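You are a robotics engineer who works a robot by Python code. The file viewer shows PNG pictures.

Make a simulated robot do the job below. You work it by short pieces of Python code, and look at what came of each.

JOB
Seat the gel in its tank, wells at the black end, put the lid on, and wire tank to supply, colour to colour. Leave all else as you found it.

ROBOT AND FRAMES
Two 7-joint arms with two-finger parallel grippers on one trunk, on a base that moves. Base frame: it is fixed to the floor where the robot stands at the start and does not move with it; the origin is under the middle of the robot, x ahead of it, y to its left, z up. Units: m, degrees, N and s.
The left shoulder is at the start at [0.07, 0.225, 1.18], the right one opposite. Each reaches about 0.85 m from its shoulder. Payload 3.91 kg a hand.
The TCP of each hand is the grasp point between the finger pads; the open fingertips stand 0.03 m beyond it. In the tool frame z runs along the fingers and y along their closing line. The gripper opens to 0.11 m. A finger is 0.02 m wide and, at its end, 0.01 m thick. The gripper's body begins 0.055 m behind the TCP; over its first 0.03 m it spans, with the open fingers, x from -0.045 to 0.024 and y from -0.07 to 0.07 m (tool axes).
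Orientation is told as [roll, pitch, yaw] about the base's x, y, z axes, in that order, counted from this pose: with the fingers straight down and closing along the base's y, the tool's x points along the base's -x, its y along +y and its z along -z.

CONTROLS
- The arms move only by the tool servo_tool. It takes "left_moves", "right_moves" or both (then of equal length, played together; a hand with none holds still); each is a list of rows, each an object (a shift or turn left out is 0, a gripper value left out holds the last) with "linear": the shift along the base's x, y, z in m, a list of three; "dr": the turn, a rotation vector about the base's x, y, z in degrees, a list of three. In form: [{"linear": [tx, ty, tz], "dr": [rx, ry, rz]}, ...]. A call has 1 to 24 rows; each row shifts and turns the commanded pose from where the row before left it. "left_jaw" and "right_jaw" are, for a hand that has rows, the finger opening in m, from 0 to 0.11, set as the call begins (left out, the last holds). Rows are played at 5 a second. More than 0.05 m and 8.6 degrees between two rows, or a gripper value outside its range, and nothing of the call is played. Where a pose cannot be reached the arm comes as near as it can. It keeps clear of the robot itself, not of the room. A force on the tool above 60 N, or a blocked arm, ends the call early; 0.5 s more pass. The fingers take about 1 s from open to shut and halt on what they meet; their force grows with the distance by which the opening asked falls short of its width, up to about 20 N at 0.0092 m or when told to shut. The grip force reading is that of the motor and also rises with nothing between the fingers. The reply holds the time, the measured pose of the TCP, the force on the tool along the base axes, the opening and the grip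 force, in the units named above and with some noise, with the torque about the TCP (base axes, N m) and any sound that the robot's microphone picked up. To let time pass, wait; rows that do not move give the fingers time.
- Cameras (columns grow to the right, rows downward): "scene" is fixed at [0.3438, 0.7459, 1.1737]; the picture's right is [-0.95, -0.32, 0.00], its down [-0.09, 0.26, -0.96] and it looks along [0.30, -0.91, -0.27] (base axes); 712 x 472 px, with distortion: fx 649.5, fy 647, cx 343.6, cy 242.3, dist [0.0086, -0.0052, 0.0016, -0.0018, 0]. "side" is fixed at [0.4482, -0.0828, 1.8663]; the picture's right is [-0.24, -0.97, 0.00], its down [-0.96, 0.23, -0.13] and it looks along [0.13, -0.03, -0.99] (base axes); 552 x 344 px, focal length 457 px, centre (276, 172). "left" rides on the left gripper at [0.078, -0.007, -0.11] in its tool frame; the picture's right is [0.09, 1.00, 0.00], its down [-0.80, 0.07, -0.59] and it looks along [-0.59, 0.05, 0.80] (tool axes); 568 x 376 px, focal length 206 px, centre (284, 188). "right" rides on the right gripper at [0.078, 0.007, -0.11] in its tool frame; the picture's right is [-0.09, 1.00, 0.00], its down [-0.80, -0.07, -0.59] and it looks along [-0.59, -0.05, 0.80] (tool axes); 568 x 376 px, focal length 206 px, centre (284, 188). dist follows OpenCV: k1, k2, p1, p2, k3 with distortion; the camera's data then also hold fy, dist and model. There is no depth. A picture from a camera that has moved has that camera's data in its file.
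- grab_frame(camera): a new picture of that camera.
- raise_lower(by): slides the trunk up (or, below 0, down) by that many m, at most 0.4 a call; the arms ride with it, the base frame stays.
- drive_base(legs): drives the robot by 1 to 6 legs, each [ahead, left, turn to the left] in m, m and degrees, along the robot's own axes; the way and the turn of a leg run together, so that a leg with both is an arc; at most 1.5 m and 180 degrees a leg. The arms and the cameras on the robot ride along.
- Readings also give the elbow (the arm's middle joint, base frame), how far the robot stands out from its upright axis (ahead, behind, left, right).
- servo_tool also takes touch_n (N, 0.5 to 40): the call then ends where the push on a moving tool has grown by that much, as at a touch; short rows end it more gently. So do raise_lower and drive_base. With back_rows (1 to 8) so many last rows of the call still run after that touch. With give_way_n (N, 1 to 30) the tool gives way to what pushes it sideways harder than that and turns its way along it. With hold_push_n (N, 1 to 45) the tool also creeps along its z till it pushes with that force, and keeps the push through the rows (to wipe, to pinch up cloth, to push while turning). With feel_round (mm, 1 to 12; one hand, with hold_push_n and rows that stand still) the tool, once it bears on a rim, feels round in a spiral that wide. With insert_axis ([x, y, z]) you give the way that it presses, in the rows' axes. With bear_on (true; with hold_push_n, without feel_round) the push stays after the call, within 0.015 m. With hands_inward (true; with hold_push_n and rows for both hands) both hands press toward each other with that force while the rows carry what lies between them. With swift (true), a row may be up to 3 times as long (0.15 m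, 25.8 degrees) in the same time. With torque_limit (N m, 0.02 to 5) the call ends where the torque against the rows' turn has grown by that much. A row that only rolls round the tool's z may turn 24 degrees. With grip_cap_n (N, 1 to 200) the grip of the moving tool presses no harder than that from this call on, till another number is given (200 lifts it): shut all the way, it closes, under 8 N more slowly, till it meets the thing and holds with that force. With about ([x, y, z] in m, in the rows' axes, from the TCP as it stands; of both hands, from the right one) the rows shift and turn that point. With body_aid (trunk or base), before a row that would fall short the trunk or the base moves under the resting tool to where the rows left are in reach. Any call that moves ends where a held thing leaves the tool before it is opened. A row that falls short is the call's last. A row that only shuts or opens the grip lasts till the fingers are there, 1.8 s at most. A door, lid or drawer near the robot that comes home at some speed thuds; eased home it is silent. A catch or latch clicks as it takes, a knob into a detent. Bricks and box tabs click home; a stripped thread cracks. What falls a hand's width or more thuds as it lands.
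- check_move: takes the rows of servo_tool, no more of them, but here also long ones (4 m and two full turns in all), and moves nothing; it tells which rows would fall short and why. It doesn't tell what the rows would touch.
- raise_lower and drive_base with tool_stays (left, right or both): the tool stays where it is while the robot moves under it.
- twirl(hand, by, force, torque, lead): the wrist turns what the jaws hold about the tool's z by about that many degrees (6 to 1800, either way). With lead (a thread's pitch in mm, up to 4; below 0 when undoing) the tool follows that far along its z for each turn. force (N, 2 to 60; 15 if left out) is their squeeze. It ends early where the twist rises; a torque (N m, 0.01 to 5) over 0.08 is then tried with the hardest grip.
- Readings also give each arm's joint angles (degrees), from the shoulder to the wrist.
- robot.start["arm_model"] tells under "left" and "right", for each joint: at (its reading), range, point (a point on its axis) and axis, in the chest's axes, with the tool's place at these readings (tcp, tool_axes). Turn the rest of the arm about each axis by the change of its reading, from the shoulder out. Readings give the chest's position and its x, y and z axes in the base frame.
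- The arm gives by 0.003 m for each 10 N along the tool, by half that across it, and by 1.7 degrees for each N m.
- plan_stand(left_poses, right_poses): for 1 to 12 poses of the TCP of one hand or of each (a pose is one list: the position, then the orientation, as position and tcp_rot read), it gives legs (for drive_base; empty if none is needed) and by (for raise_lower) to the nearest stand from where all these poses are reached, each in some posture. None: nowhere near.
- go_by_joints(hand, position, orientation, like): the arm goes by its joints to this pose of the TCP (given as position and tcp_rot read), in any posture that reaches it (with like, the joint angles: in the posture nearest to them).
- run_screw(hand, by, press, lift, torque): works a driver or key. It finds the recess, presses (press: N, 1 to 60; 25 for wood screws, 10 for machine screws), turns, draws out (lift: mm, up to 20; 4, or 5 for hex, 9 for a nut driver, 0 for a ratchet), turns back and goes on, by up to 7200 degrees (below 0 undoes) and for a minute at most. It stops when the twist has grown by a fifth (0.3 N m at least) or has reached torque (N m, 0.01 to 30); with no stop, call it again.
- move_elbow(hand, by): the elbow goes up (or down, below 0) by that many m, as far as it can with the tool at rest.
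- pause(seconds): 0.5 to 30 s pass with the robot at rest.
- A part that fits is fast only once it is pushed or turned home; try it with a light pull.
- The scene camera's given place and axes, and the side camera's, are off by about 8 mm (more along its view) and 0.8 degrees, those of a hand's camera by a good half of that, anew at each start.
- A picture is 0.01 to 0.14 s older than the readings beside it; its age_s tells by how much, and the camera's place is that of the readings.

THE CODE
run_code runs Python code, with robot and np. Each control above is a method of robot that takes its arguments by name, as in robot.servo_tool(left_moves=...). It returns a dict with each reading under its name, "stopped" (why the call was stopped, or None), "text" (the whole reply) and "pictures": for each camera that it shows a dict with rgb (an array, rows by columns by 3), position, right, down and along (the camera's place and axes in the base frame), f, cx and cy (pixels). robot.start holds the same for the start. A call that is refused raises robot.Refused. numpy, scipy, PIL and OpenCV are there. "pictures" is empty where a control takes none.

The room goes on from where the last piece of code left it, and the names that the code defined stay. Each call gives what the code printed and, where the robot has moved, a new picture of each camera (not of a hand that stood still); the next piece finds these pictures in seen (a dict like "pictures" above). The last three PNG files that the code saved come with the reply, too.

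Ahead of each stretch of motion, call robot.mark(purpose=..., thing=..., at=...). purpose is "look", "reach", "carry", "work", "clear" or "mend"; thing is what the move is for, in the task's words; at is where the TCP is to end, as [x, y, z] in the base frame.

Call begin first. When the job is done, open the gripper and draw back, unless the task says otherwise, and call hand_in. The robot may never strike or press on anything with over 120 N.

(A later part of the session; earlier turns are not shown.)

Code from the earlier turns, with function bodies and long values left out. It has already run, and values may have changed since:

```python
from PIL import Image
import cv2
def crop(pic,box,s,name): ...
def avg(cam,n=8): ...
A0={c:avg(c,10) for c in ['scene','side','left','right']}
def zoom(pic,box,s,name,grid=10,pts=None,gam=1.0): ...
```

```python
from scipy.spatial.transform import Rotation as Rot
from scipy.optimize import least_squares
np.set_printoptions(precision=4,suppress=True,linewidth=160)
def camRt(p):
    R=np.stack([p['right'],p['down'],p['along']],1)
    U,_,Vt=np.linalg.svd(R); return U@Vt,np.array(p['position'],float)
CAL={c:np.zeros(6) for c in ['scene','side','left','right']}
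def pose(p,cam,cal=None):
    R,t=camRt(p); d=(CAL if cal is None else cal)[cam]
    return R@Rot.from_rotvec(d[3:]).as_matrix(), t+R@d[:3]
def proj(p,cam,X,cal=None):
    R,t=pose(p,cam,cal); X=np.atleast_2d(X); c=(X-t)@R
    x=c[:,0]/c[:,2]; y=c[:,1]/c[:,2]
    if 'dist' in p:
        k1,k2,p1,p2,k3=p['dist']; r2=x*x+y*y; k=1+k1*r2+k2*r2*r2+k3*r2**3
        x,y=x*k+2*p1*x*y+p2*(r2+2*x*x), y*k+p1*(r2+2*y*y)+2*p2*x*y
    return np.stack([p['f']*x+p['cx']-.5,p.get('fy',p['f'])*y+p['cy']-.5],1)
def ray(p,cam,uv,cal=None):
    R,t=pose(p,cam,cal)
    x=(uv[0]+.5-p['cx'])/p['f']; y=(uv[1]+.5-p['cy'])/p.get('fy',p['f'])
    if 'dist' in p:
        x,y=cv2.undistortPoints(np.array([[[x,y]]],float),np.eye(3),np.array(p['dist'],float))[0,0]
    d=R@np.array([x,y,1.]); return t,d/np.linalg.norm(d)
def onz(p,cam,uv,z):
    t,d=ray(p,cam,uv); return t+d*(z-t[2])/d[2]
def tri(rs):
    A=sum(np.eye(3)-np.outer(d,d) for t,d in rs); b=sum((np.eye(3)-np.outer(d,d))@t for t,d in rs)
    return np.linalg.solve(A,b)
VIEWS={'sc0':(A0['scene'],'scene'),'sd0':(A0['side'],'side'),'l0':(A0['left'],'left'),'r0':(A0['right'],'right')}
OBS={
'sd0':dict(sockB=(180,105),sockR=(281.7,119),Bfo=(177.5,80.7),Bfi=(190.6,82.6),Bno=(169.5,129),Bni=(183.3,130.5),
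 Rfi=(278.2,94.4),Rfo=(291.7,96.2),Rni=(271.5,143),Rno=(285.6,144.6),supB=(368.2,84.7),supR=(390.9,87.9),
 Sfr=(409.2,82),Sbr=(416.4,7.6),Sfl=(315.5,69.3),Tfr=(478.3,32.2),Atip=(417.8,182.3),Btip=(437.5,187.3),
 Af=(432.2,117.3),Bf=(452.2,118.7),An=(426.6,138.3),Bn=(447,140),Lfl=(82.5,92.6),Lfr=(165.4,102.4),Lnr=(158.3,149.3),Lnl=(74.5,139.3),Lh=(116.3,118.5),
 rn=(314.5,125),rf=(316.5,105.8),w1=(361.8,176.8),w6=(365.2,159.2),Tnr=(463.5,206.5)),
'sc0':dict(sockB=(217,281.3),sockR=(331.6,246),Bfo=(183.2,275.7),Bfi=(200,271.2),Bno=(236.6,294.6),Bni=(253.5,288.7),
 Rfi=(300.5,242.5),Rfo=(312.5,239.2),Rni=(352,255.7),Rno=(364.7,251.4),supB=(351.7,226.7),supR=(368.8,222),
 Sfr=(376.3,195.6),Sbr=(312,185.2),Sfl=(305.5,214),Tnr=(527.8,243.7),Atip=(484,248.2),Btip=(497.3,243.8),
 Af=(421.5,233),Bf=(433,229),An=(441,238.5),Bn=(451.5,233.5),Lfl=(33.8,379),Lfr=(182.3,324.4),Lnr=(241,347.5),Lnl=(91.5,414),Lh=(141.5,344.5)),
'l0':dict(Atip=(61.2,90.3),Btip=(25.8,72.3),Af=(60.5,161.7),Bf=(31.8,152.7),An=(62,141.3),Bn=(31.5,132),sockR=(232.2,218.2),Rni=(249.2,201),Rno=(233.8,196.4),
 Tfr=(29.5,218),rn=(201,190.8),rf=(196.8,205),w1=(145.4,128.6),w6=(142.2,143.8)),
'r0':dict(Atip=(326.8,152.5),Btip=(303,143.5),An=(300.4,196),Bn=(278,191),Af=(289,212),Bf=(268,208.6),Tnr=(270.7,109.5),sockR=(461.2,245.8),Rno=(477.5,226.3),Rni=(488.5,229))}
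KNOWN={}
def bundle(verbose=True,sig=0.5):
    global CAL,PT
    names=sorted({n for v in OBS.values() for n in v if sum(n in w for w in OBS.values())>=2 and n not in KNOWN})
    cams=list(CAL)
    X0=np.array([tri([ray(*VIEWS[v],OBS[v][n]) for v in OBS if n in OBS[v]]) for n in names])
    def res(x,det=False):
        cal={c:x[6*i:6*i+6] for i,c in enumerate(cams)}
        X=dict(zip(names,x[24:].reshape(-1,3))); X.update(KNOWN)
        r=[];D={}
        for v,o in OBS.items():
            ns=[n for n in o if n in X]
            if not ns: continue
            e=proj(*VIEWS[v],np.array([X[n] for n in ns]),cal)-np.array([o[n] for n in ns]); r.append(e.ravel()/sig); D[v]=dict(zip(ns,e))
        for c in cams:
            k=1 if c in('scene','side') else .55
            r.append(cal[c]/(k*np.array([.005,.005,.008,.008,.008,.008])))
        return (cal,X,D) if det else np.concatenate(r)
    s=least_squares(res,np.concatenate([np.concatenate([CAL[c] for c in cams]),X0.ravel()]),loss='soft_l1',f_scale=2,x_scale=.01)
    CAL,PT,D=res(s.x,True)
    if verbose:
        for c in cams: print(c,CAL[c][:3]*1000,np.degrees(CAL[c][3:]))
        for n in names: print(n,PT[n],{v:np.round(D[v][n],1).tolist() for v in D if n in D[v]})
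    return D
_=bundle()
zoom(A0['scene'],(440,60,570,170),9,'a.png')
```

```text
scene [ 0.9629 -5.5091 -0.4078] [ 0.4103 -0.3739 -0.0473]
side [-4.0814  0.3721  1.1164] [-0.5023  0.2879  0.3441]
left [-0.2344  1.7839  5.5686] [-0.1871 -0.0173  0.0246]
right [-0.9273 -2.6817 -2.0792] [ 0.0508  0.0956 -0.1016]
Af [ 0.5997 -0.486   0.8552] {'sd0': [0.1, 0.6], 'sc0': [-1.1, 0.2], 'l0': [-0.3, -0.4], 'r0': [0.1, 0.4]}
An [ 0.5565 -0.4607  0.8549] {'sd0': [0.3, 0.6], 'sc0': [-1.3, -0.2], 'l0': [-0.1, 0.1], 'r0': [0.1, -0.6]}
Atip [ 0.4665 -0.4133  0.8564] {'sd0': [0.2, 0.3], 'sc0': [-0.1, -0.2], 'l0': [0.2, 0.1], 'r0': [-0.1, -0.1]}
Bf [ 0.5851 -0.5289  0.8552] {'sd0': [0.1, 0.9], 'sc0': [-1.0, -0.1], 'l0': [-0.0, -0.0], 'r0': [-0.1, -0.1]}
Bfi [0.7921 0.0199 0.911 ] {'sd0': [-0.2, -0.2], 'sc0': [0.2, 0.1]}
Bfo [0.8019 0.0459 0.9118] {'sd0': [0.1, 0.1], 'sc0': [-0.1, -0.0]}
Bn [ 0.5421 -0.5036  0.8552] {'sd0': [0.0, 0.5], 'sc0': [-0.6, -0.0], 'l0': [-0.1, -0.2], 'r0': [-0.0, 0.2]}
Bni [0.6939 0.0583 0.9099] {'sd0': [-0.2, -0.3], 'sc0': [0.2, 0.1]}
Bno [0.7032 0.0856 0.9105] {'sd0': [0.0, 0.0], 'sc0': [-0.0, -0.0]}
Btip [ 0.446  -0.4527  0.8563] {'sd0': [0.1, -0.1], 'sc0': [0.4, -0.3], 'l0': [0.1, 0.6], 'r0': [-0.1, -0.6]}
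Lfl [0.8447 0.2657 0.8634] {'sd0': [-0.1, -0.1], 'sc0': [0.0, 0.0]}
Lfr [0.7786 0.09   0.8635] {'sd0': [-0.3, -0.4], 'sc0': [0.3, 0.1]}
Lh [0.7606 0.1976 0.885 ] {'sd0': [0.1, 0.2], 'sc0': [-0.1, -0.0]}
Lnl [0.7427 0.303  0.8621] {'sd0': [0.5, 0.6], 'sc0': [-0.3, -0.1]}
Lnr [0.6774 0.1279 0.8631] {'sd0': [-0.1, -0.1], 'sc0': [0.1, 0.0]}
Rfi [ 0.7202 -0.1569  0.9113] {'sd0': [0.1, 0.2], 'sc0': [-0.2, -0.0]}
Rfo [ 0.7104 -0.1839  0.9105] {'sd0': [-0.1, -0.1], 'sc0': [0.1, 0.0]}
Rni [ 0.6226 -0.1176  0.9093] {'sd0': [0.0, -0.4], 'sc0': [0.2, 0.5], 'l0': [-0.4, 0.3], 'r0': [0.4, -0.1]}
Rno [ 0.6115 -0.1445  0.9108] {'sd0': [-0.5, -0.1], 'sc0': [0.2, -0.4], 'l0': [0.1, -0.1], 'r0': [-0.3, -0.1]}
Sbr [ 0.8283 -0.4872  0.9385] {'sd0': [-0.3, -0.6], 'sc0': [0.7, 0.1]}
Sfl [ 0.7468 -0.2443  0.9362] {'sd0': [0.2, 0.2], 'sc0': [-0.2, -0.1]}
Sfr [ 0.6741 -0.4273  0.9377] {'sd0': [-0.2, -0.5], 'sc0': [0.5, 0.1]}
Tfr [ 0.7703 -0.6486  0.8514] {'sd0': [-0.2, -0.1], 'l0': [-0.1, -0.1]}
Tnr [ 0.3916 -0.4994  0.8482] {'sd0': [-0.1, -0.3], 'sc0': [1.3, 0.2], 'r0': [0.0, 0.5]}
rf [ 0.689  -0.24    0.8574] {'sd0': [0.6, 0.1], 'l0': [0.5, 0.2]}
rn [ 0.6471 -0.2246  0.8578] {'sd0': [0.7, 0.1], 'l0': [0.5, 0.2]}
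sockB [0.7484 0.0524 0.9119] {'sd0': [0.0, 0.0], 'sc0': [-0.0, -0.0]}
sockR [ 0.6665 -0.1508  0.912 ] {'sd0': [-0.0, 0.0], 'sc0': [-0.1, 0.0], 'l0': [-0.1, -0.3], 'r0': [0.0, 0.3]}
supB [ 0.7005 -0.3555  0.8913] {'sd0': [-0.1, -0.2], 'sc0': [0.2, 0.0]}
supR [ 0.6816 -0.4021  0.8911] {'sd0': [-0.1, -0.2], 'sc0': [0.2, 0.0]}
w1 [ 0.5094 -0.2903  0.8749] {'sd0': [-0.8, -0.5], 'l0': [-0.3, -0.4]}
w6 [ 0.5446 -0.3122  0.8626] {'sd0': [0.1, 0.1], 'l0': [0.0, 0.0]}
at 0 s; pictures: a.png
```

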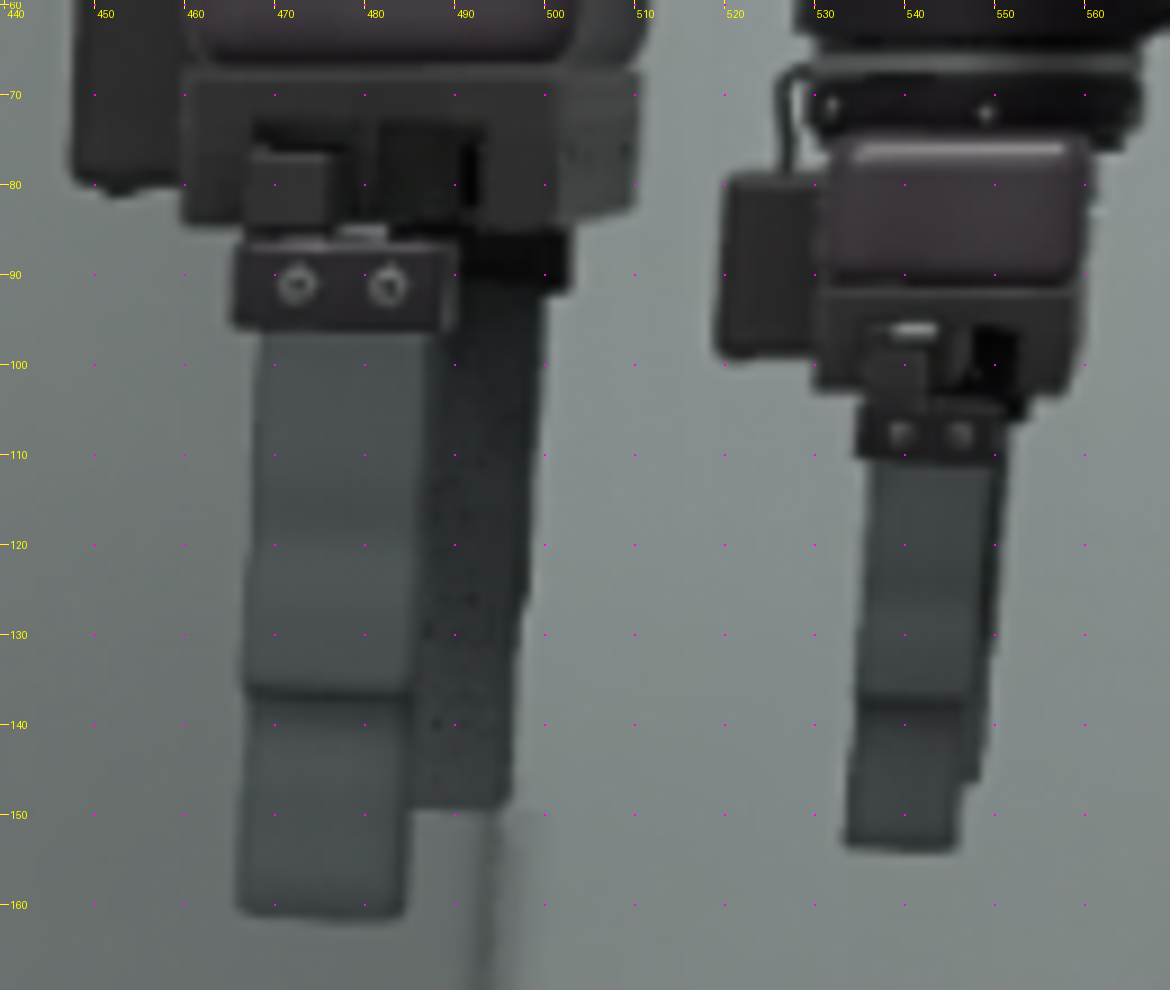

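```python
R0=np.diag([-1.,1,-1])
def toolR(rpy): return Rot.from_euler('xyz',rpy,degrees=True).as_matrix()@R0
def rpy_of(R): return Rot.from_matrix(R@R0.T).as_euler('xyz',degrees=True)
ST=robot.start
def tp(h,st=None):
    st=st or ST
    return np.array(st[h+'_position'],float),toolR(st[h+'_tcp_rot'])
def fing(h,w=.11,st=None):
    p,R=tp(h,st)
    return np.array([p+R@np.array([x,s*(w/2+t),.03]) for s in(-1,1) for x in(-.01,.01) for t in (0,.01)])
for h,n in(('left','a.png'),('right','b.png')):
    uv=proj(A0[h],h,fing(h)); print(uv)
    zoom(A0[h],(170,125,400,195),6,n,pts=uv,gam=.6)
uv=np.vstack([proj(A0['scene'],'scene',fing(h)) for h in('left','right')]);print(uv)
zoom(A0['scene'],(450,120,560,170),10,'c.png',pts=uv)
```

```text
[[210.2412 162.9847]
 [196.5535 161.939 ]
 [206.6656 137.6197]
 [191.8086 136.39  ]
 [354.7767 174.0269]
 [367.3918 174.9907]
 [363.0198 150.5604]
 [376.6208 151.6861]]
[[218.1139 182.6265]
 [206.3331 183.4803]
 [211.0143 161.5192]
 [198.3795 162.5024]
 [352.3874 172.8947]
 [365.0367 171.9779]
 [355.409  150.282 ]
 [369.0486 149.2205]]
[[479.9853 150.0438]
 [480.9554 149.1544]
 [495.4891 150.6382]
 [496.3008 149.736 ]
 [467.7596 161.2526]
 [466.4842 162.4219]
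 [485.2491 162.0199]
 [484.1798 163.2085]
 [535.0285 146.1742]
 [535.2997 145.5717]
 [546.0942 146.5691]
 [546.2844 145.9606]
 [531.7535 153.4477]
 [531.4265 154.174 ]
 [543.7958 153.9187]
 [543.5662 154.6529]]
at 0 s; pictures: a.png, b.png, c.png
```

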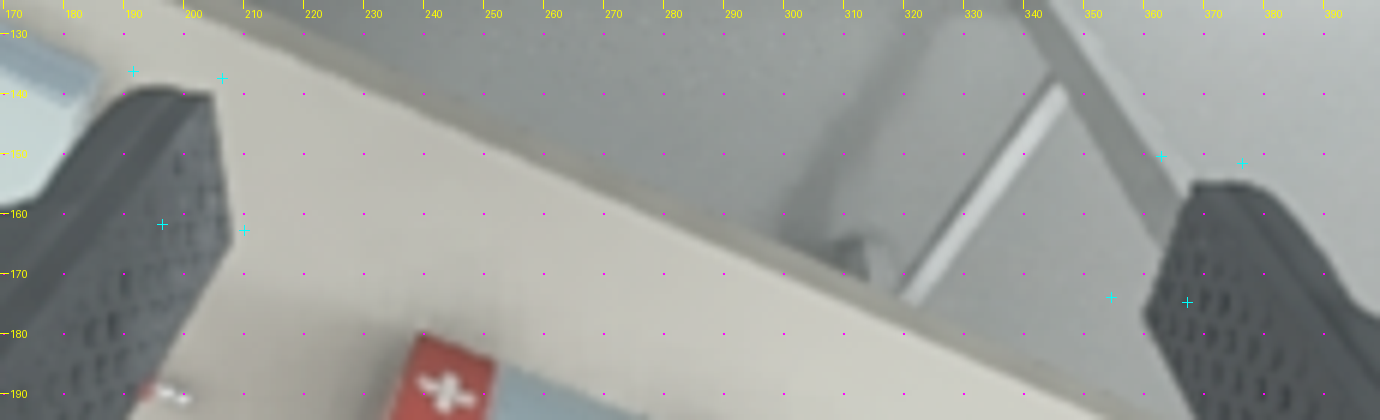

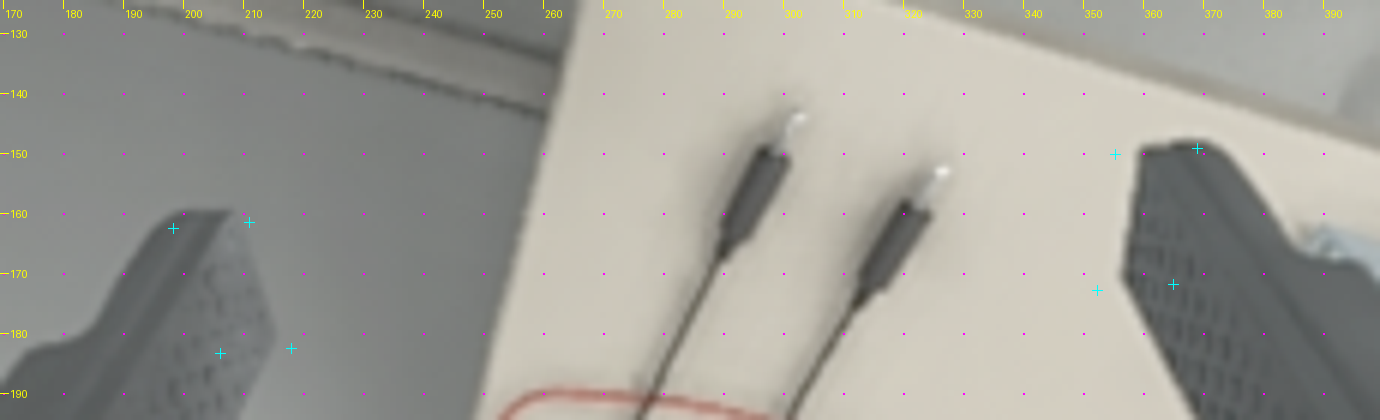

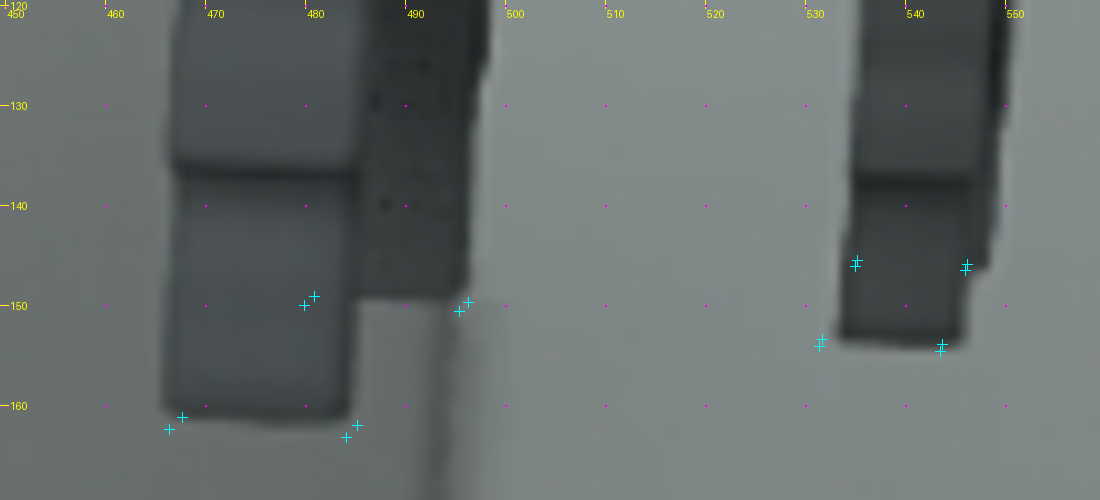

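```python
def tpt(h,v,st=None):
    p,R=tp(h,st); return p+R@np.array(v,float)
HW=.0573
for h,vn,uvs in(('left','l0',[(208.2,164.6),(204.8,140),(360,176.5),(368,154.8)]),('right','r0',[(215.5,181),(208.3,159.3),(356.3,170.3),(359.3,149)])):
    for i,(x,y) in enumerate([(-.01,-HW),(.01,-HW),(-.01,HW),(.01,HW)]):
        KNOWN[f'k{h}{i}']=tpt(h,[x,y,.03]); OBS[vn][f'k{h}{i}']=uvs[i]
for h,a,b in(('left',(475.1,161.6),(496.2,149.5)),('right',(539.6,154),(548.3,146.5))):
    KNOWN['ks'+h+'a']=tpt(h,[0,.064,.03]);OBS['sc0']['ks'+h+'a']=a
    KNOWN['ks'+h+'b']=tpt(h,[.01,-HW,.03]);OBS['sc0']['ks'+h+'b']=b
del OBS['l0']['w1'],OBS['l0']['w6']
OBS['sc0'].update(t_fl=(403.6,255.7),t_fr=(430.4,246.8),t_nl=(430.6,262.6),t_nr=(457.3,253.2))
OBS['sd0'].update(t_fl=(339.3,149.3),t_fr=(371.5,154.8),t_nl=(333.8,174.3),t_nr=(366.3,179.8))
OBS['l0'].update(t_fr=(132,147),t_nr=(136.6,120.3))
OBS['r0'].update(t_nl=(429.5,181))
D=bundle()
for v in D: print(v,{n:np.round(e,1).tolist() for n,e in D[v].items() if n in KNOWN})
```

```text
scene [ 6.0205 -4.1675  2.7098] [ 0.4124 -0.6624 -0.2976]
side [-4.1967  0.1771  3.7433] [-0.533   0.3569 -0.0067]
left [-1.7118 -0.8859  6.2653] [-0.4415  0.1055 -0.2861]
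right [-1.027  -1.2129 -1.3297] [ 0.0748  0.0274 -0.3701]
Af [ 0.6018 -0.4866  0.8545] {'sd0': [0.1, 0.5], 'sc0': [-1.1, 0.1], 'l0': [-0.2, -0.5], 'r0': [0.1, 0.3]}
An [ 0.5584 -0.4613  0.8542] {'sd0': [0.2, 0.5], 'sc0': [-1.3, -0.3], 'l0': [-0.1, 0.0], 'r0': [0.1, -0.6]}
Atip [ 0.4682 -0.4142  0.8557] {'sd0': [0.0, 0.2], 'sc0': [0.0, -0.2], 'l0': [0.1, 0.1], 'r0': [-0.2, -0.0]}
Bf [ 0.5875 -0.5296  0.8544] {'sd0': [0.1, 0.8], 'sc0': [-1.0, -0.3], 'l0': [0.0, -0.1], 'r0': [-0.1, -0.1]}
Bfi [0.7907 0.0201 0.909 ] {'sd0': [-0.2, -0.2], 'sc0': [0.1, 0.0]}
Bfo [0.8003 0.0461 0.9098] {'sd0': [0.1, 0.1], 'sc0': [-0.1, -0.0]}
Bn [ 0.5443 -0.5044  0.8544] {'sd0': [0.0, 0.3], 'sc0': [-0.6, -0.1], 'l0': [-0.0, -0.3], 'r0': [-0.0, 0.2]}
Bni [0.6924 0.0578 0.9082] {'sd0': [-0.2, -0.3], 'sc0': [0.2, 0.1]}
Bno [0.7015 0.0852 0.9088] {'sd0': [0.0, 0.0], 'sc0': [-0.0, -0.0]}
Btip [ 0.4479 -0.4537  0.8556] {'sd0': [-0.1, -0.1], 'sc0': [0.5, -0.1], 'l0': [0.0, 0.6], 'r0': [-0.1, -0.4]}
Lfl [0.8415 0.2656 0.8612] {'sd0': [0.0, 0.0], 'sc0': [-0.0, -0.0]}
Lfr [0.7766 0.0899 0.8616] {'sd0': [-0.3, -0.4], 'sc0': [0.2, 0.1]}
Lh [0.7579 0.1972 0.8831] {'sd0': [0.2, 0.2], 'sc0': [-0.1, -0.0]}
Lnl [0.7394 0.3023 0.8602] {'sd0': [0.5, 0.7], 'sc0': [-0.3, -0.1]}
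Lnr [0.6754 0.1271 0.8615] {'sd0': [-0.1, -0.1], 'sc0': [0.1, 0.0]}
Rfi [ 0.7201 -0.1569  0.9096] {'sd0': [0.1, 0.2], 'sc0': [-0.1, -0.0]}
Rfo [ 0.7104 -0.1839  0.9089] {'sd0': [-0.1, -0.1], 'sc0': [0.1, 0.0]}
Rni [ 0.6225 -0.1182  0.9082] {'sd0': [-0.0, -0.5], 'sc0': [0.1, 0.3], 'l0': [-0.4, 0.2], 'r0': [0.3, -0.2]}
Rno [ 0.6115 -0.145   0.9097] {'sd0': [-0.6, -0.2], 'sc0': [0.2, -0.5], 'l0': [0.2, -0.2], 'r0': [-0.4, -0.2]}
Sbr [ 0.8303 -0.4864  0.9366] {'sd0': [-0.3, -0.6], 'sc0': [0.7, 0.1]}
Sfl [ 0.7472 -0.244   0.9344] {'sd0': [0.1, 0.2], 'sc0': [-0.2, -0.0]}
Sfr [ 0.6757 -0.4273  0.9363] {'sd0': [-0.3, -0.5], 'sc0': [0.5, 0.1]}
Tfr [ 0.7722 -0.6466  0.8528] {'sd0': [-0.2, -0.2], 'l0': [-0.1, -0.2]}
Tnr [ 0.3935 -0.5008  0.8478] {'sd0': [-0.2, -0.2], 'sc0': [1.6, 0.2], 'r0': [-0.0, 0.6]}
rf [ 0.6888 -0.2398  0.8581] {'sd0': [0.6, 0.1], 'l0': [0.5, 0.2]}
rn [ 0.647  -0.2246  0.8582] {'sd0': [0.6, 0.1], 'l0': [0.5, 0.2]}
sockB [0.7469 0.0523 0.91  ] {'sd0': [0.0, 0.0], 'sc0': [-0.0, -0.0]}
sockR [ 0.6665 -0.151   0.9108] {'sd0': [-0.1, -0.1], 'sc0': [-0.1, -0.2], 'l0': [-0.0, -0.6], 'r0': [0.0, 0.1]}
supB [ 0.7016 -0.3555  0.8899] {'sd0': [-0.1, -0.2], 'sc0': [0.2, 0.0]}
supR [ 0.683  -0.4022  0.8896] {'sd0': [-0.1, -0.3], 'sc0': [0.2, 0.0]}
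t_fl [ 0.5799 -0.2606  0.8729] {'sd0': [-0.1, -0.3], 'sc0': [0.3, 0.0]}
t_fr [ 0.5491 -0.3258  0.8731] {'sd0': [-0.0, 0.7], 'sc0': [-0.0, 0.4], 'l0': [-0.3, 0.8]}
t_nl [ 0.5295 -0.2355  0.8732] {'sd0': [0.1, -0.5], 'sc0': [0.3, 0.2], 'r0': [0.1, 0.1]}
t_nr [ 0.4988 -0.301   0.8739] {'sd0': [0.3, 0.6], 'sc0': [-0.1, 0.1], 'l0': [0.0, 0.4]}
sd0 {}
sc0 {'kslefta': [0.2, 0.1], 'ksleftb': [-0.0, 0.1], 'ksrighta': [-0.6, 0.0], 'ksrightb': [-0.3, -0.3]}
l0 {'kleft0': [0.1, 0.3], 'kleft1': [-0.1, -0.4], 'kleft2': [-0.5, 0.7], 'kleft3': [0.3, -0.8]}
r0 {'kright0': [0.0, -0.2], 'kright1': [-0.0, 0.2], 'kright2': [-0.2, 0.9], 'kright3': [0.2, -0.7]}
at 0 s; pictures: none, as the robot has not moved
```

```python
O=(PT['sockB']+PT['sockR'])/2; O[2]=0
dv=PT['sockB']-PT['sockR']; YAW=-np.degrees(np.arctan2(dv[0],dv[1])); print(O,YAW)
U=np.array([np.cos(np.radians(YAW)),np.sin(np.radians(YAW)),0]);V=np.array([-U[1],U[0],0]);Z=np.array([0,0,1.])
def uvz(X): X=np.array(X)-O; return np.array([X@U,X@V,X[2]])
def W(u,v,z): return O+u*U+v*V+z*Z
for n in PT:
    if n not in KNOWN: print(n,uvz(PT[n]))
def Rz(a): return Rot.from_euler('z',a,degrees=True).as_matrix()
def Rax(ax,a): return Rot.from_rotvec(np.radians(a)*np.array(ax)/np.linalg.norm(ax)).as_matrix()
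def down(yaw): return Rz(yaw)@R0
def P6(p,R): return list(map(float,p))+list(map(float,rpy_of(R)))
def horiz(az,dip): # camera on top, fingers pointing along azimuth az, dip below level
    return Rz(az)@Rax([0,1,0],-(90-dip))@down(180)
print(horiz(0,15))
rp=[P6([.539,-.281,.89],down(64.7)),P6(W(0,0,.91),down(YAW+270)),P6(W(0,0,.97),down(YAW+270)),P6(W(.053,-.21,.882),down(YAW+90)),P6(W(.09,-.337,.915),down(YAW)),
    P6(W(.09,-.287,.915),down(YAW)),P6(W(-.06,-.43,.882),down(YAW+180)),P6(W(-.025,-.109,.93),horiz(YAW+20,15)),P6(W(-.025,.109,.93),horiz(YAW+20,15))]
lp=[P6([.758,.197,.895],down(YAW+90)),P6(W(0,0,.945),down(YAW+90)),P6(W(0,0,.99),down(YAW+90))]
print(robot.plan_stand(left_poses=lp,right_poses=rp)['text'])
for p in rp: print(robot.plan_stand(right_poses=[p])['text'])
for p in lp: print(robot.plan_stand(left_poses=[p])['text'])
# counter edge, poster
for uv in [(475,225),(473,340)]: print(onz(A0['side'],'side',uv,.92))
print('counter corner',tri([ray(A0['scene'],'scene',(544,213)),ray(A0['right'],'right',(256,101))]))
print('poster',uvz(onz(A0['side'],'side',(281.5,87.5),.853)),uvz(onz(A0['side'],'side',(100,63),.853)))
zoom(A0['side'],(0,0,552,344),2.5,'a.png',grid=50)
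```

```text
[ 0.7067 -0.0494  0.    ] -21.57426032717895
Af [ 0.0632 -0.4451  0.8545]
An [ 0.0136 -0.4376  0.8542]
Atip [-0.0876 -0.427   0.8557]
Bf [ 0.0657 -0.4904  0.8544]
Bfi [0.0526 0.0955 0.909 ]
Bfo [0.052  0.1232 0.9098]
Bn [ 0.0163 -0.4829  0.8544]
Bni [-0.0527  0.0945  0.9082]
Bno [-0.0543  0.1232  0.9088]
Btip [-0.0919 -0.4711  0.8556]
Lfl [0.0096 0.3425 0.8612]
Lfr [0.0138 0.1553 0.8616]
Lh [-0.043   0.2481  0.8831]
Lnl [-0.0989  0.339   0.8602]
Lnr [-0.094   0.1526  0.8615]
Rfi [ 0.052  -0.0951  0.9096]
Rfo [ 0.0529 -0.1238  0.9089]
Rni [-0.053  -0.0949  0.9082]
Rno [-0.0533 -0.1239  0.9097]
Sbr [ 0.2756 -0.361   0.9366]
Sfl [ 0.1093 -0.1661  0.9344]
Sfr [ 0.1102 -0.3628  0.9363]
Tfr [ 0.2806 -0.5313  0.8528]
Tnr [-0.1252 -0.5349  0.8478]
rf [ 0.0534 -0.1836  0.8581]
rn [ 0.009  -0.1849  0.8582]
sockB [-0.      0.1093  0.91  ]
sockR [ 0.     -0.1093  0.9108]
supB [ 0.1078 -0.2866  0.8899]
supR [ 0.1077 -0.3368  0.8896]
t_fl [-0.0402 -0.2431  0.8729]
t_fr [-0.0449 -0.315   0.8731]
t_nl [-0.0963 -0.2382  0.8732]
t_nr [-0.1008 -0.3104  0.8739]
[[ 0.2588 -0.      0.9659]
 [-0.     -1.      0.    ]
 [ 0.9659 -0.     -0.2588]]
legs: [[0.3, 0.0, 0.0]]
by: 0.2
legs: []
by: 0.0
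legs: [[0.15, 0.075, 0.0]]
by: 0.0
legs: [[0.15, 0.075, 0.0]]
by: 0.0
legs: [[0.15, 0.0, 0.0]]
by: 0.0
legs: [[0.15, 0.0, 0.0]]
by: 0.0
legs: [[0.15, 0.0, 0.0]]
by: 0.0
legs: []
by: 0.0
legs: []
by: 0.0
legs: [[0.075, 0.0, 0.0]]
by: 0.0
legs: [[0.225, 0.0, 0.0]]
by: 0.0
legs: [[0.15, -0.075, 0.0]]
by: 0.0
legs: [[0.15, -0.075, 0.0]]
by: 0.0
[ 0.355  -0.4832  0.92  ]
[ 0.1377 -0.4138  0.92  ]
counter corner [ 0.3687 -0.5124  0.9067]
poster [ 0.0861 -0.0984  0.853 ] [0.0855 0.3199 0.853 ]
at 0 s; pictures: scene, side, a.png
```

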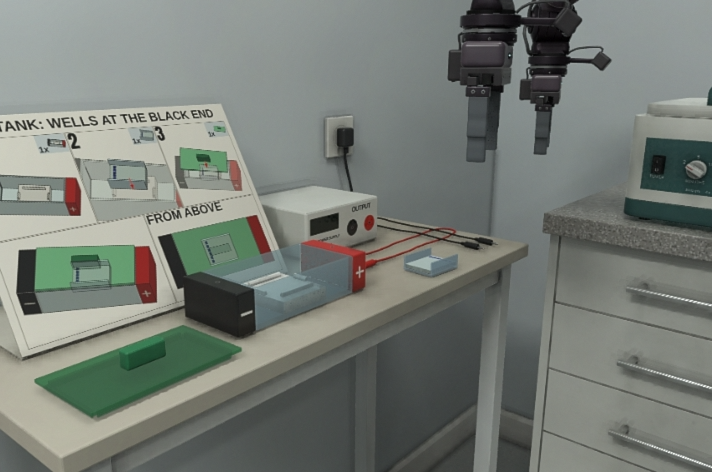

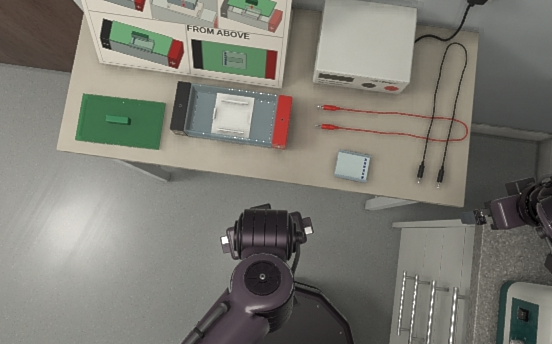

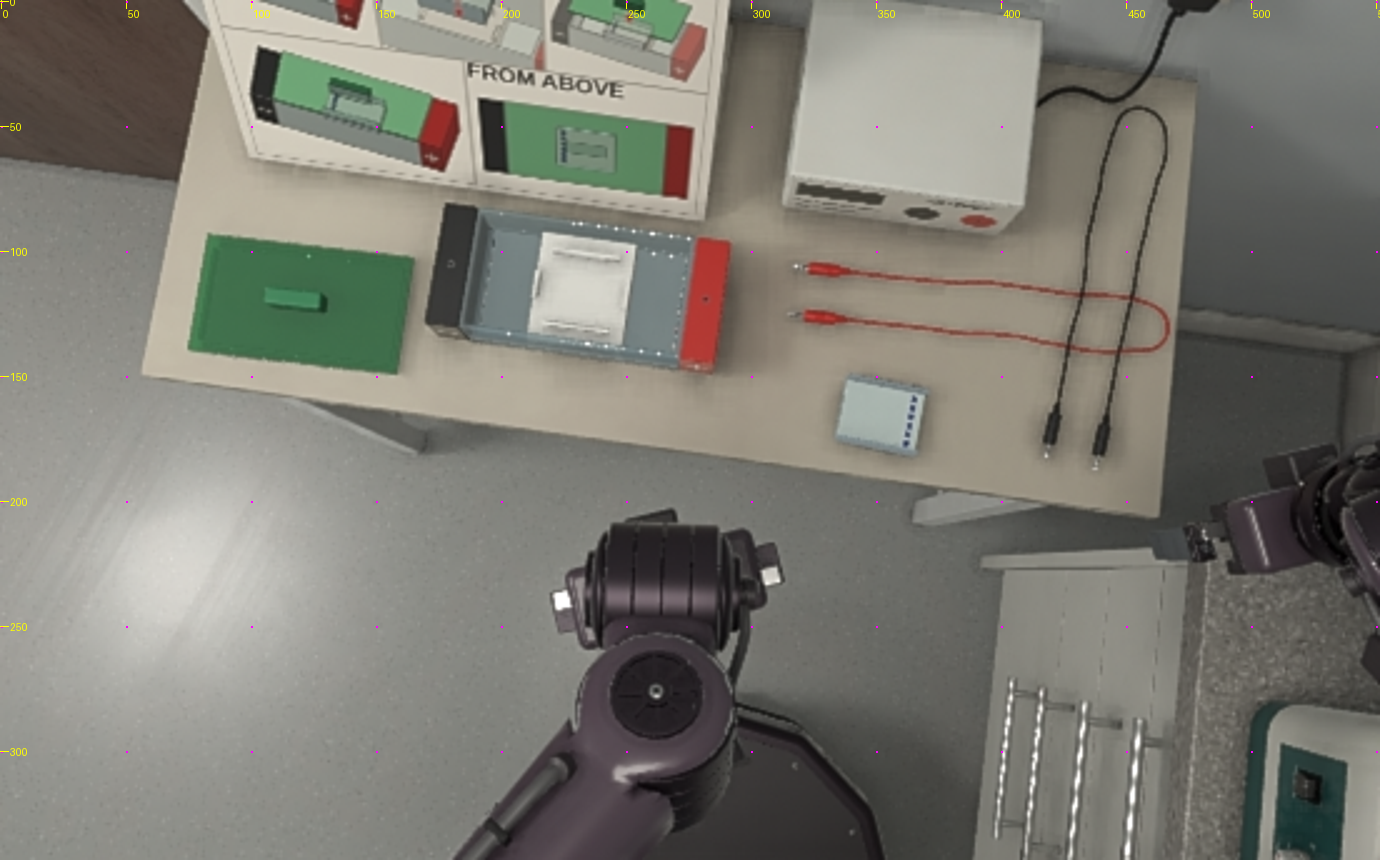

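```python
AM=robot.start['arm_model']
def fk(h,q,full=False):
    m=AM[h]; R=np.eye(3); t=np.zeros(3); pts=[];axs=[]
    for i in range(7):
        p=np.array(m['point'][i]); a=np.array(m['axis'][i]); a=a/np.linalg.norm(a)
        pts.append(R@p+t); axs.append(R@a)
        Ri=Rot.from_rotvec(a*np.radians(q[i]-m['at'][i])).as_matrix()
        t=R@(p-Ri@p)+t; R=R@Ri
    P=R@np.array(m['tcp'])+t; RR=R@np.array(m['tool_axes']).T
    return (P,RR,np.array(pts),np.array(axs)) if full else (P,RR)
def ik(h,p,R,q0,it=60):
    rg=np.array(AM[h]['range']); q=np.array(q0,float); mid=rg.mean(1); half=(rg[:,1]-rg[:,0])/2
    for k in range(it):
        P,RR,pts,axs=fk(h,q,True)
        e=np.r_[p-P,.3*Rot.from_matrix(R@RR.T).as_rotvec()]
        J=np.vstack([np.cross(axs,P-pts).T,.3*axs.T])
        Jp=J.T@np.linalg.inv(J@J.T+1e-4*np.eye(6))
        g=-((q-mid)/half)**5*(.3 if k<it-10 else 0)
        dq=Jp@e+(np.eye(7)-Jp@J)@g
        dq*=min(1,.3/np.abs(dq).max()) if np.abs(dq).max()>0 else 1
        q=np.clip(q+np.degrees(dq),rg[:,0],rg[:,1])
    return q,np.linalg.norm(e),np.min(np.minimum(q-rg[:,0],rg[:,1]-q))
RS=[('tray',[.539,-.281,.89],down(64.7)),('mid',W(-.03,-.14,.99),down(155)),('tank',W(0,0,.91),down(YAW+270)),('mid',W(0,-.1,1.0),down(155)),('redfar',W(.053,-.21,.882),down(YAW+90)),('supR',W(.09,-.337,.915),down(YAW)),
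    ('rednear',W(.009,-.2,.882),down(YAW+90)),('tankR',W(-.025,-.109,.935),horiz(YAW+30,15)),('mid',W(-.06,-.3,1.0),down(YAW+150)),('blkA',W(-.06,-.43,.882),down(YAW+180)),('mid',W(0,-.35,1.0),down(YAW+90)),('supB',W(.09,-.287,.915),down(YAW)),
    ('mid',W(0,-.35,1.0),down(YAW+90)),('blkB',W(-.06,-.47,.882),down(YAW+180)),('mid',W(-.06,-.2,1.05),horiz(YAW+15,50)),('tankB',W(-.025,.109,.935),horiz(YAW+30,15))]
LS=[('mid',W(-.15,.2,1.05),down(30)),('lid',[.758,.197,.895],down(YAW+90)),('lidon',W(0,0,.945),down(YAW+90))]
def test(u,v,hd,zc,verbose=True):
    b=W(u,v,zc); Rb=Rz(hd); worst=99
    for h,S in(('right',RS),('left',LS)):
        q=AM[h]['at']
        for n,p,R in S:
            q,e,m=ik(h,Rb.T@(np.array(p)-b),Rb.T@R,q)
            if verbose: print(h,n,np.round(q),round(e,4),round(m),(Rb@fk(h,q,True)[2][3]+b).round(2))
            worst=min(worst,m if e<.002 else -e*1000)
    return worst
test(-.45,-.08,YAW,1.18)
for u in(-.5,-.45,-.42):
  for v in(-.1,-.03):
    print(u,v,[round(test(u,v,YAW,zc,False)) for zc in(1.1,1.18,1.26,1.34)])
```

```text
right tray [-52. 140.  38. 126. -53.  10.  79.] 0.0 7 [ 0.35 -0.43  1.32]
right mid [-60. 147.  69. 110. -72.  23.  -1.] 0.0647 0 [ 0.4  -0.41  1.31]
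right tank [-66. 147.  69.  97. -66.  15. -87.] 0.2655 0 [ 0.41 -0.42  1.28]
right mid [-63. 147.  73. 101. -76.  24.  -4.] 0.1226 0 [ 0.4  -0.41  1.29]
right redfar [-66. 147.  54.  95. -62.  16.  68.] 0.0745 0 [ 0.41 -0.42  1.28]
right supR [-61. 146.  42.  88. -60.  25. 141.] 0.0 1 [ 0.4  -0.42  1.29]
right rednear [-66. 147.  55. 104. -62.  13.  74.] 0.0507 0 [ 0.41 -0.42  1.28]
right tankR [ -66.  147.   42.  136.  -84. -101.   41.] 0.2408 0 [ 0.41 -0.42  1.27]
right mid [-32. 137.  37. 126. -62.  28.  11.] 0.0 10 [ 0.29 -0.42  1.37]
right blkA [-36. 124.  13. 118. -53.  12. -43.] 0.0 23 [ 0.26 -0.46  1.31]
right mid [-35. 138.  32. 112. -62.  30.  57.] 0.0 9 [ 0.3  -0.42  1.36]
right supB [-66. 147.  51.  87. -65.  22. 144.] 0.0191 0 [ 0.41 -0.42  1.28]
right mid [-35. 138.  32. 112. -62.  30.  57.] 0.0 9 [ 0.3  -0.42  1.36]
right blkB [-32. 121.   6. 114. -53.  13. -51.] 0.0 26 [ 0.24 -0.46  1.31]
right mid [-30. 134.  55. 144. -57. -10.  -6.] 0.0444 0 [ 0.28 -0.42  1.37]
right tankB [-66. 147.  55. 127.  -4. -93. -46.] 0.3988 0 [ 0.41 -0.42  1.28]
left mid [ 164.   69. -136.  141.  -84.   33. -157.] 0.0468 0 [0.55 0.47 1.29]
left lid [ 106.   70. -113.  114.  -81.    2. -137.] 0.0 3 [0.62 0.44 1.21]
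left lidon [ 117.   22. -117.  104.  -68.   20. -100.] 0.0 16 [0.68 0.23 1.3 ]
-0.5 -0.1 [-398, -411, -525, -639]
-0.5 -0.03 [-235, -359, -464, -569]
-0.45 -0.1 [-381, -429, -543, -622]
-0.45 -0.03 [-273, -340, -458, -560]
-0.42 -0.1 [-385, -450, -551, -614]
-0.42 -0.03 [-267, -346, -473, -552]
at 0 s; pictures: none, as the robot has not moved
```

```python
def rodr(a,th):
    K=np.array([[0,-a[2],a[1]],[a[2],0,-a[0]],[-a[1],a[0],0]])
    return np.eye(3)+np.sin(th)[:,None,None]*K+(1-np.cos(th))[:,None,None]*(K@K)
def fkb(h,q):
    m=AM[h]; n=len(q); R=np.tile(np.eye(3),(n,1,1)); t=np.zeros((n,3)); pts=[];axs=[]
    for i in range(7):
        p=np.array(m['point'][i]); a=np.array(m['axis'][i]); a=a/np.linalg.norm(a)
        pts.append(R@p+t); axs.append(R@a)
        Ri=rodr(a,np.radians(q[:,i]-m['at'][i]))
        t=np.einsum('nij,nj->ni',R,p-Ri@p)+t; R=R@Ri
    return R@np.array(m['tcp'])+t,R@np.array(m['tool_axes']).T,np.stack(pts,1),np.stack(axs,1)
def ikb(h,p,R,q0,marg=4,it=50):
    rg=np.array(AM[h]['range']); q=np.array(q0,float); lo=rg[:,0]+marg; hi=rg[:,1]-marg
    for k in range(it):
        P,RR,pts,axs=fkb(h,q)
        e=np.c_[p-P,.3*Rot.from_matrix(R@RR.transpose(0,2,1)).as_rotvec()]
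        J=np.concatenate([np.cross(axs,P[:,None]-pts),.3*axs],2).transpose(0,2,1)
        w=np.ones_like(q)
        for _ in range(2):
            Jw=J*w[:,None,:]
            dq=np.einsum('nji,nj->ni',Jw,np.linalg.solve(Jw@Jw.transpose(0,2,1)+3e-4*np.eye(6),e[...,None])[...,0])
            w=w*~(((q<=lo+1e-6)&(dq<0))|((q>=hi-1e-6)&(dq>0)))
        dq*=np.minimum(1,.4/(np.abs(dq).max(1)+1e-9))[:,None]
        q=np.clip(q+np.degrees(dq),lo,hi)
    return q,np.linalg.norm(e,axis=1)
rng=np.random.default_rng(0)
def sols(h,p,R,stand,n=60,marg=4):
    u,v,hd,zc=stand; b=W(u,v,zc); Rb=Rz(hd); rg=np.array(AM[h]['range'])
    q0=rng.uniform(rg[:,0],rg[:,1],(n,7))
    q,e=ikb(h,Rb.T@(np.array(p)-b),Rb.T@R,q0,marg)
    q=q[e<1e-3]
    if len(q)==0: return q,[]
    m=np.minimum(q-rg[:,0],rg[:,1]-q).min(1); i=np.argsort(-m)
    return q[i],m[i]
import time;t0=time.time()
stand=(-.45,-.08,YAW,1.3)
for h in('right','left'):
  for n,p,R in RS+LS:
    if n=='mid':continue
    q,m=sols(h,p,R,stand)
    out=[]
    for br in (lambda q:q[:,2]>0,lambda q:q[:,2]<=0):
        if len(q) and br(q).any(): out.append((np.round(q[br(q)][0]).astype(int).tolist(),round(m[br(q)][0])))
    print(h,n,len(q),out)
print(time.time()-t0)
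```

```text
right tray 9 [([92, 46, -123, 113, -60, -10, 67], 24)]
right tank 30 [([95, -10, -124, 74, -58, 14, -94], 13)]
right redfar 20 [([20, -14, 11, 80, -66, -108, -31], 7), ([93, 21, -126, 83, -55, 7, 63], 21)]
right supR 16 [([20, 2, 4, 85, 1, -106, -5], 9), ([90, 38, -116, 76, -65, 6, 130], 19)]
right rednear 28 [([9, -14, 5, 93, -55, -108, -40], 7), ([91, 25, -122, 92, -58, 0, 67], 25)]
right tankR 23 [([38, 45, -107, 113, 52, -24, -141], 31)]
right blkA 43 [([-5, 0, 19, 109, 6, -105, 155], 10), ([91, 69, -122, 105, -59, -7, -56], 25)]
right supB 26 [([22, -6, 9, 84, -32, -107, 24], 8), ([91, 32, -116, 77, -65, 6, 136], 19)]
right blkB 40 [([99, -12, 132, 103, 49, 0, 2], 11), ([77, 74, -105, 101, -64, -8, -65], 20)]
right tankB 28 [([36, 5, -104, 86, 55, -39, -146], 26)]
right lid 0 []
right lidon 21 [([95, -6, -115, 75, -66, 11, 83], 17)]
left tray 0 []
left tank 22 [([97, 18, -124, 95, -58, 4, 76], 23)]
left redfar 0 []
left supR 0 []
left rednear 30 [([72, -15, -96, 47, -77, -12, -118], 7)]
left tankR 0 []
left blkA 0 []
left supB 0 []
left blkB 0 []
left tankB 10 [([-31, -13, -24, 111, 48, 4, 167], 5)]
left lid 32 [([-3, 2, 14, 110, 7, -107, 70], 8), ([83, 66, -109, 104, -66, -9, -143], 18)]
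left lidon 7 [([112, 11, -137, 100, -45, 14, -94], 10)]
2.2573800086975098
at 0 s; pictures: none, as the robot has not moved
```

```python
def best(h,p,R,stand,seeds):
    u,v,hd,zc=stand; b=W(u,v,zc); Rb=Rz(hd); rg=np.array(AM[h]['range'])
    q0=np.array(seeds)+rng.normal(0,18,(30,7))
    q,e=ikb(h,Rb.T@(np.array(p)-b),Rb.T@R,q0,4,25)
    q=q[(e<1e-3)&(q[:,2]<0)]
    if len(q)==0: return None,-1
    m=np.minimum(q-rg[:,0],rg[:,1]-q).min(1); return q[m.argmax()],m.max()
tests=[('right',[.539,-.281,.89],down(64.7),[92,46,-123,113,-60,-10,67]),('right',W(0,0,.91),down(YAW+270),[95,-10,-124,74,-58,14,-94]),('right',W(0,0,.98),down(YAW+270),[95,-10,-124,74,-58,14,-94]),
('right',W(.09,-.337,.915),down(YAW),[90,38,-116,76,-65,6,130]),('right',W(-.06,-.47,.882),down(YAW+180),[77,74,-105,101,-64,-8,-65]),
('right',W(-.025,-.109,.935),horiz(YAW+15,15),[38,45,-107,113,52,-24,-141]),('right',W(-.025,.109,.935),horiz(YAW+20,15),[36,5,-104,86,55,-39,-146]),
('left',[.758,.197,.895],down(YAW+90),[83,66,-109,104,-66,-9,-143]),('left',W(0,0,.945),down(YAW+90),[112,11,-137,100,-45,14,-94])]
for hd in (YAW,-10):
 for u in(-.48,-.44):
  for v in(-.08,-.03):
    for zc in (1.18,1.25,1.32):
        print(round(hd),u,v,zc,[round(best(h,p,R,(u,v,hd,zc),s)[1]) for h,p,R,s in tests])
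```

```text
-22 -0.48 -0.08 1.18 [18, 16, 16, 15, 11, 11, 20, 12, 22]
-22 -0.48 -0.08 1.25 [21, 15, 16, 20, 19, 17, 19, 19, 21]
-22 -0.48 -0.08 1.32 [25, 14, 15, 24, 27, 22, 20, 25, 23]
-22 -0.48 -0.03 1.18 [17, 23, 24, 16, 10, 14, 13, 12, 23]
-22 -0.48 -0.03 1.25 [20, 23, 23, 19, 18, 23, 17, 17, 23]
-22 -0.48 -0.03 1.32 [26, 22, 22, 23, 27, 26, 22, 25, 23]
-22 -0.44 -0.08 1.18 [17, 18, 19, 17, 7, -1, 4, 11, 23]
-22 -0.44 -0.08 1.25 [21, 17, 18, 20, 17, 9, 10, 18, 23]
-22 -0.44 -0.08 1.32 [25, 17, 17, 24, 27, 17, 17, 24, 24]
-22 -0.44 -0.03 1.18 [14, 25, 24, 15, 4, 8, 13, 14, 25]
-22 -0.44 -0.03 1.25 [20, 24, 25, 19, 16, 15, 7, 19, 24]
-22 -0.44 -0.03 1.32 [25, 24, 24, 24, 27, 20, 16, 24, 24]
-10 -0.48 -0.08 1.18 [13, 24, 23, 14, 9, -1, 6, 17, 23]
-10 -0.48 -0.08 1.25 [19, 24, 24, 18, 16, 10, 10, 22, 23]
-10 -0.48 -0.08 1.32 [25, 25, 24, 24, 28, 17, 16, 25, 21]
-10 -0.48 -0.03 1.18 [8, 23, 20, 12, 7, 7, 4, 16, 18]
-10 -0.48 -0.03 1.25 [16, 24, 23, 17, 21, 15, 7, 22, 17]
-10 -0.48 -0.03 1.32 [26, 25, 24, 24, 29, 15, 15, 25, 15]
-10 -0.44 -0.08 1.18 [9, 24, 23, 11, 13, -1, 7, 16, 25]
-10 -0.44 -0.08 1.25 [16, 25, 25, 18, 19, -1, 4, 21, 24]
-10 -0.44 -0.08 1.32 [24, 25, 25, 24, 31, 11, 10, 25, 25]
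-10 -0.44 -0.03 1.18 [5, 23, 24, 10, 20, -1, 4, 16, 20]
-10 -0.44 -0.03 1.25 [15, 24, 23, 16, 21, 10, -1, 20, 20]
-10 -0.44 -0.03 1.32 [25, 25, 24, 24, 32, 10, 9, 24, 19]
at 0 s; pictures: none, as the robot has not moved
```

```python
def upd(r,show=True):
    global ST
    ST=r
    if show: print(r['text'])
    return r
robot.mark(purpose='reach',thing='gel tray',at=[0.539,-0.281,0.89])
r=upd(robot.raise_lower(by=0.14),False); print(r['stopped'])
r=upd(robot.drive_base(legs=[[0.228,0.146,-21.3]]))
```

```text
None
clock: 4.8
left_position: [0.6328, -0.128, 1.2403]
left_tcp_rot: [0.0, 0.3, -21.7]
left_ft_force: [-0.2, 0.6, 0.2]
left_wrist_torque: [0.0, -0.02, -0.03]
left_width: 0.11
left_grip_force: 0.0
left_joint angles: [150.4, -6.4, -128.1, 91.8, -38.8, 58.4, -164.9]
left_elbow: [0.5237, 0.1771, 1.5715]
right_position: [0.4279, -0.4891, 1.2011]
right_tcp_rot: [0.0, 0.2, -21.9]
right_ft_force: [-0.9, 0.9, -0.3]
right_wrist_torque: [0.01, -0.02, 0.02]
right_width: 0.1102
right_grip_force: 0.1
right_joint angles: [0.6, 121.3, 0.8, 103.3, -83.4, 30.6, 105.2]
right_elbow: [0.1533, -0.3788, 1.4763]
trunk travel left (down, up): [-0.814, 0.126]
robot x, y, heading: [0.2469, 0.0983, -22.0]
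stands out: [0.488, 0.265, 0.284, 0.557]
chest position: [0.2519, 0.0947, 1.3185]
chest axes: [[0.928, -0.3725, -0.0042], [0.3725, 0.928, 0.0018], [0.0032, -0.0032, 1.0]]
at 5 s; pictures: scene, right, left, side
```

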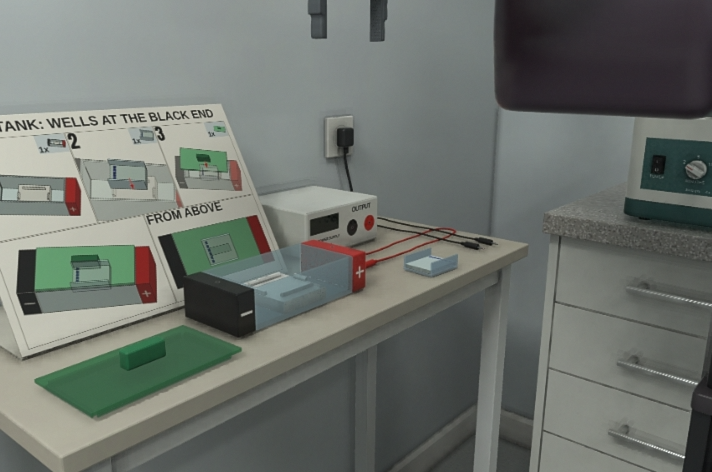

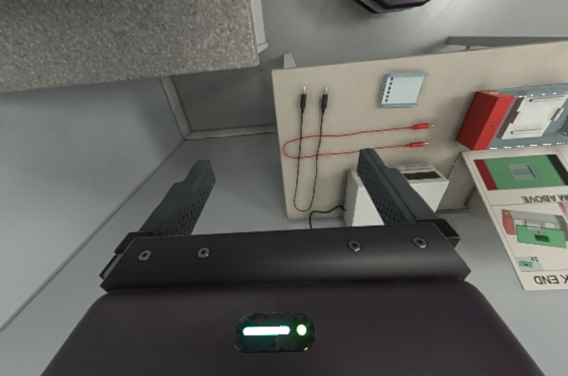

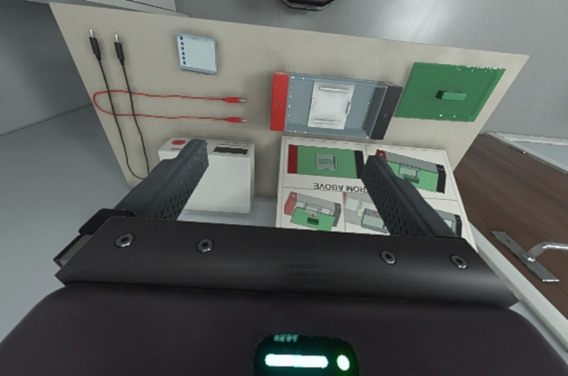

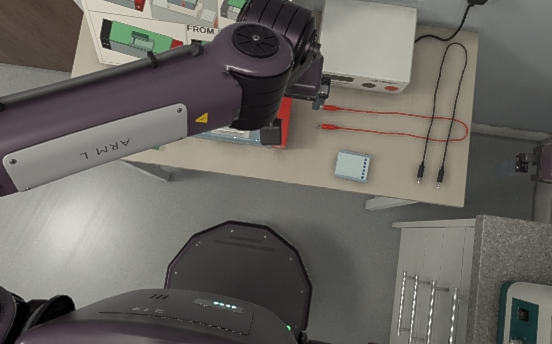

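```python
A1={c:avg(c,8) for c in ['left','right']}
names=[n for n in PT if n not in KNOWN]
PP=lambda p,c:proj(p,c,np.array([PT[n] for n in names]))
zoom(A1['left'],(260,55,510,150),6,'a.png',pts=PP(A1['left'],'left'))
zoom(A1['left'],(70,15,270,165),7,'b.png',pts=PP(A1['left'],'left'))
zoom(A1['right'],(265,55,568,190),5,'c.png',pts=PP(A1['right'],'right'))
```

```text
at 5 s; pictures: a.png, b.png, c.png
```

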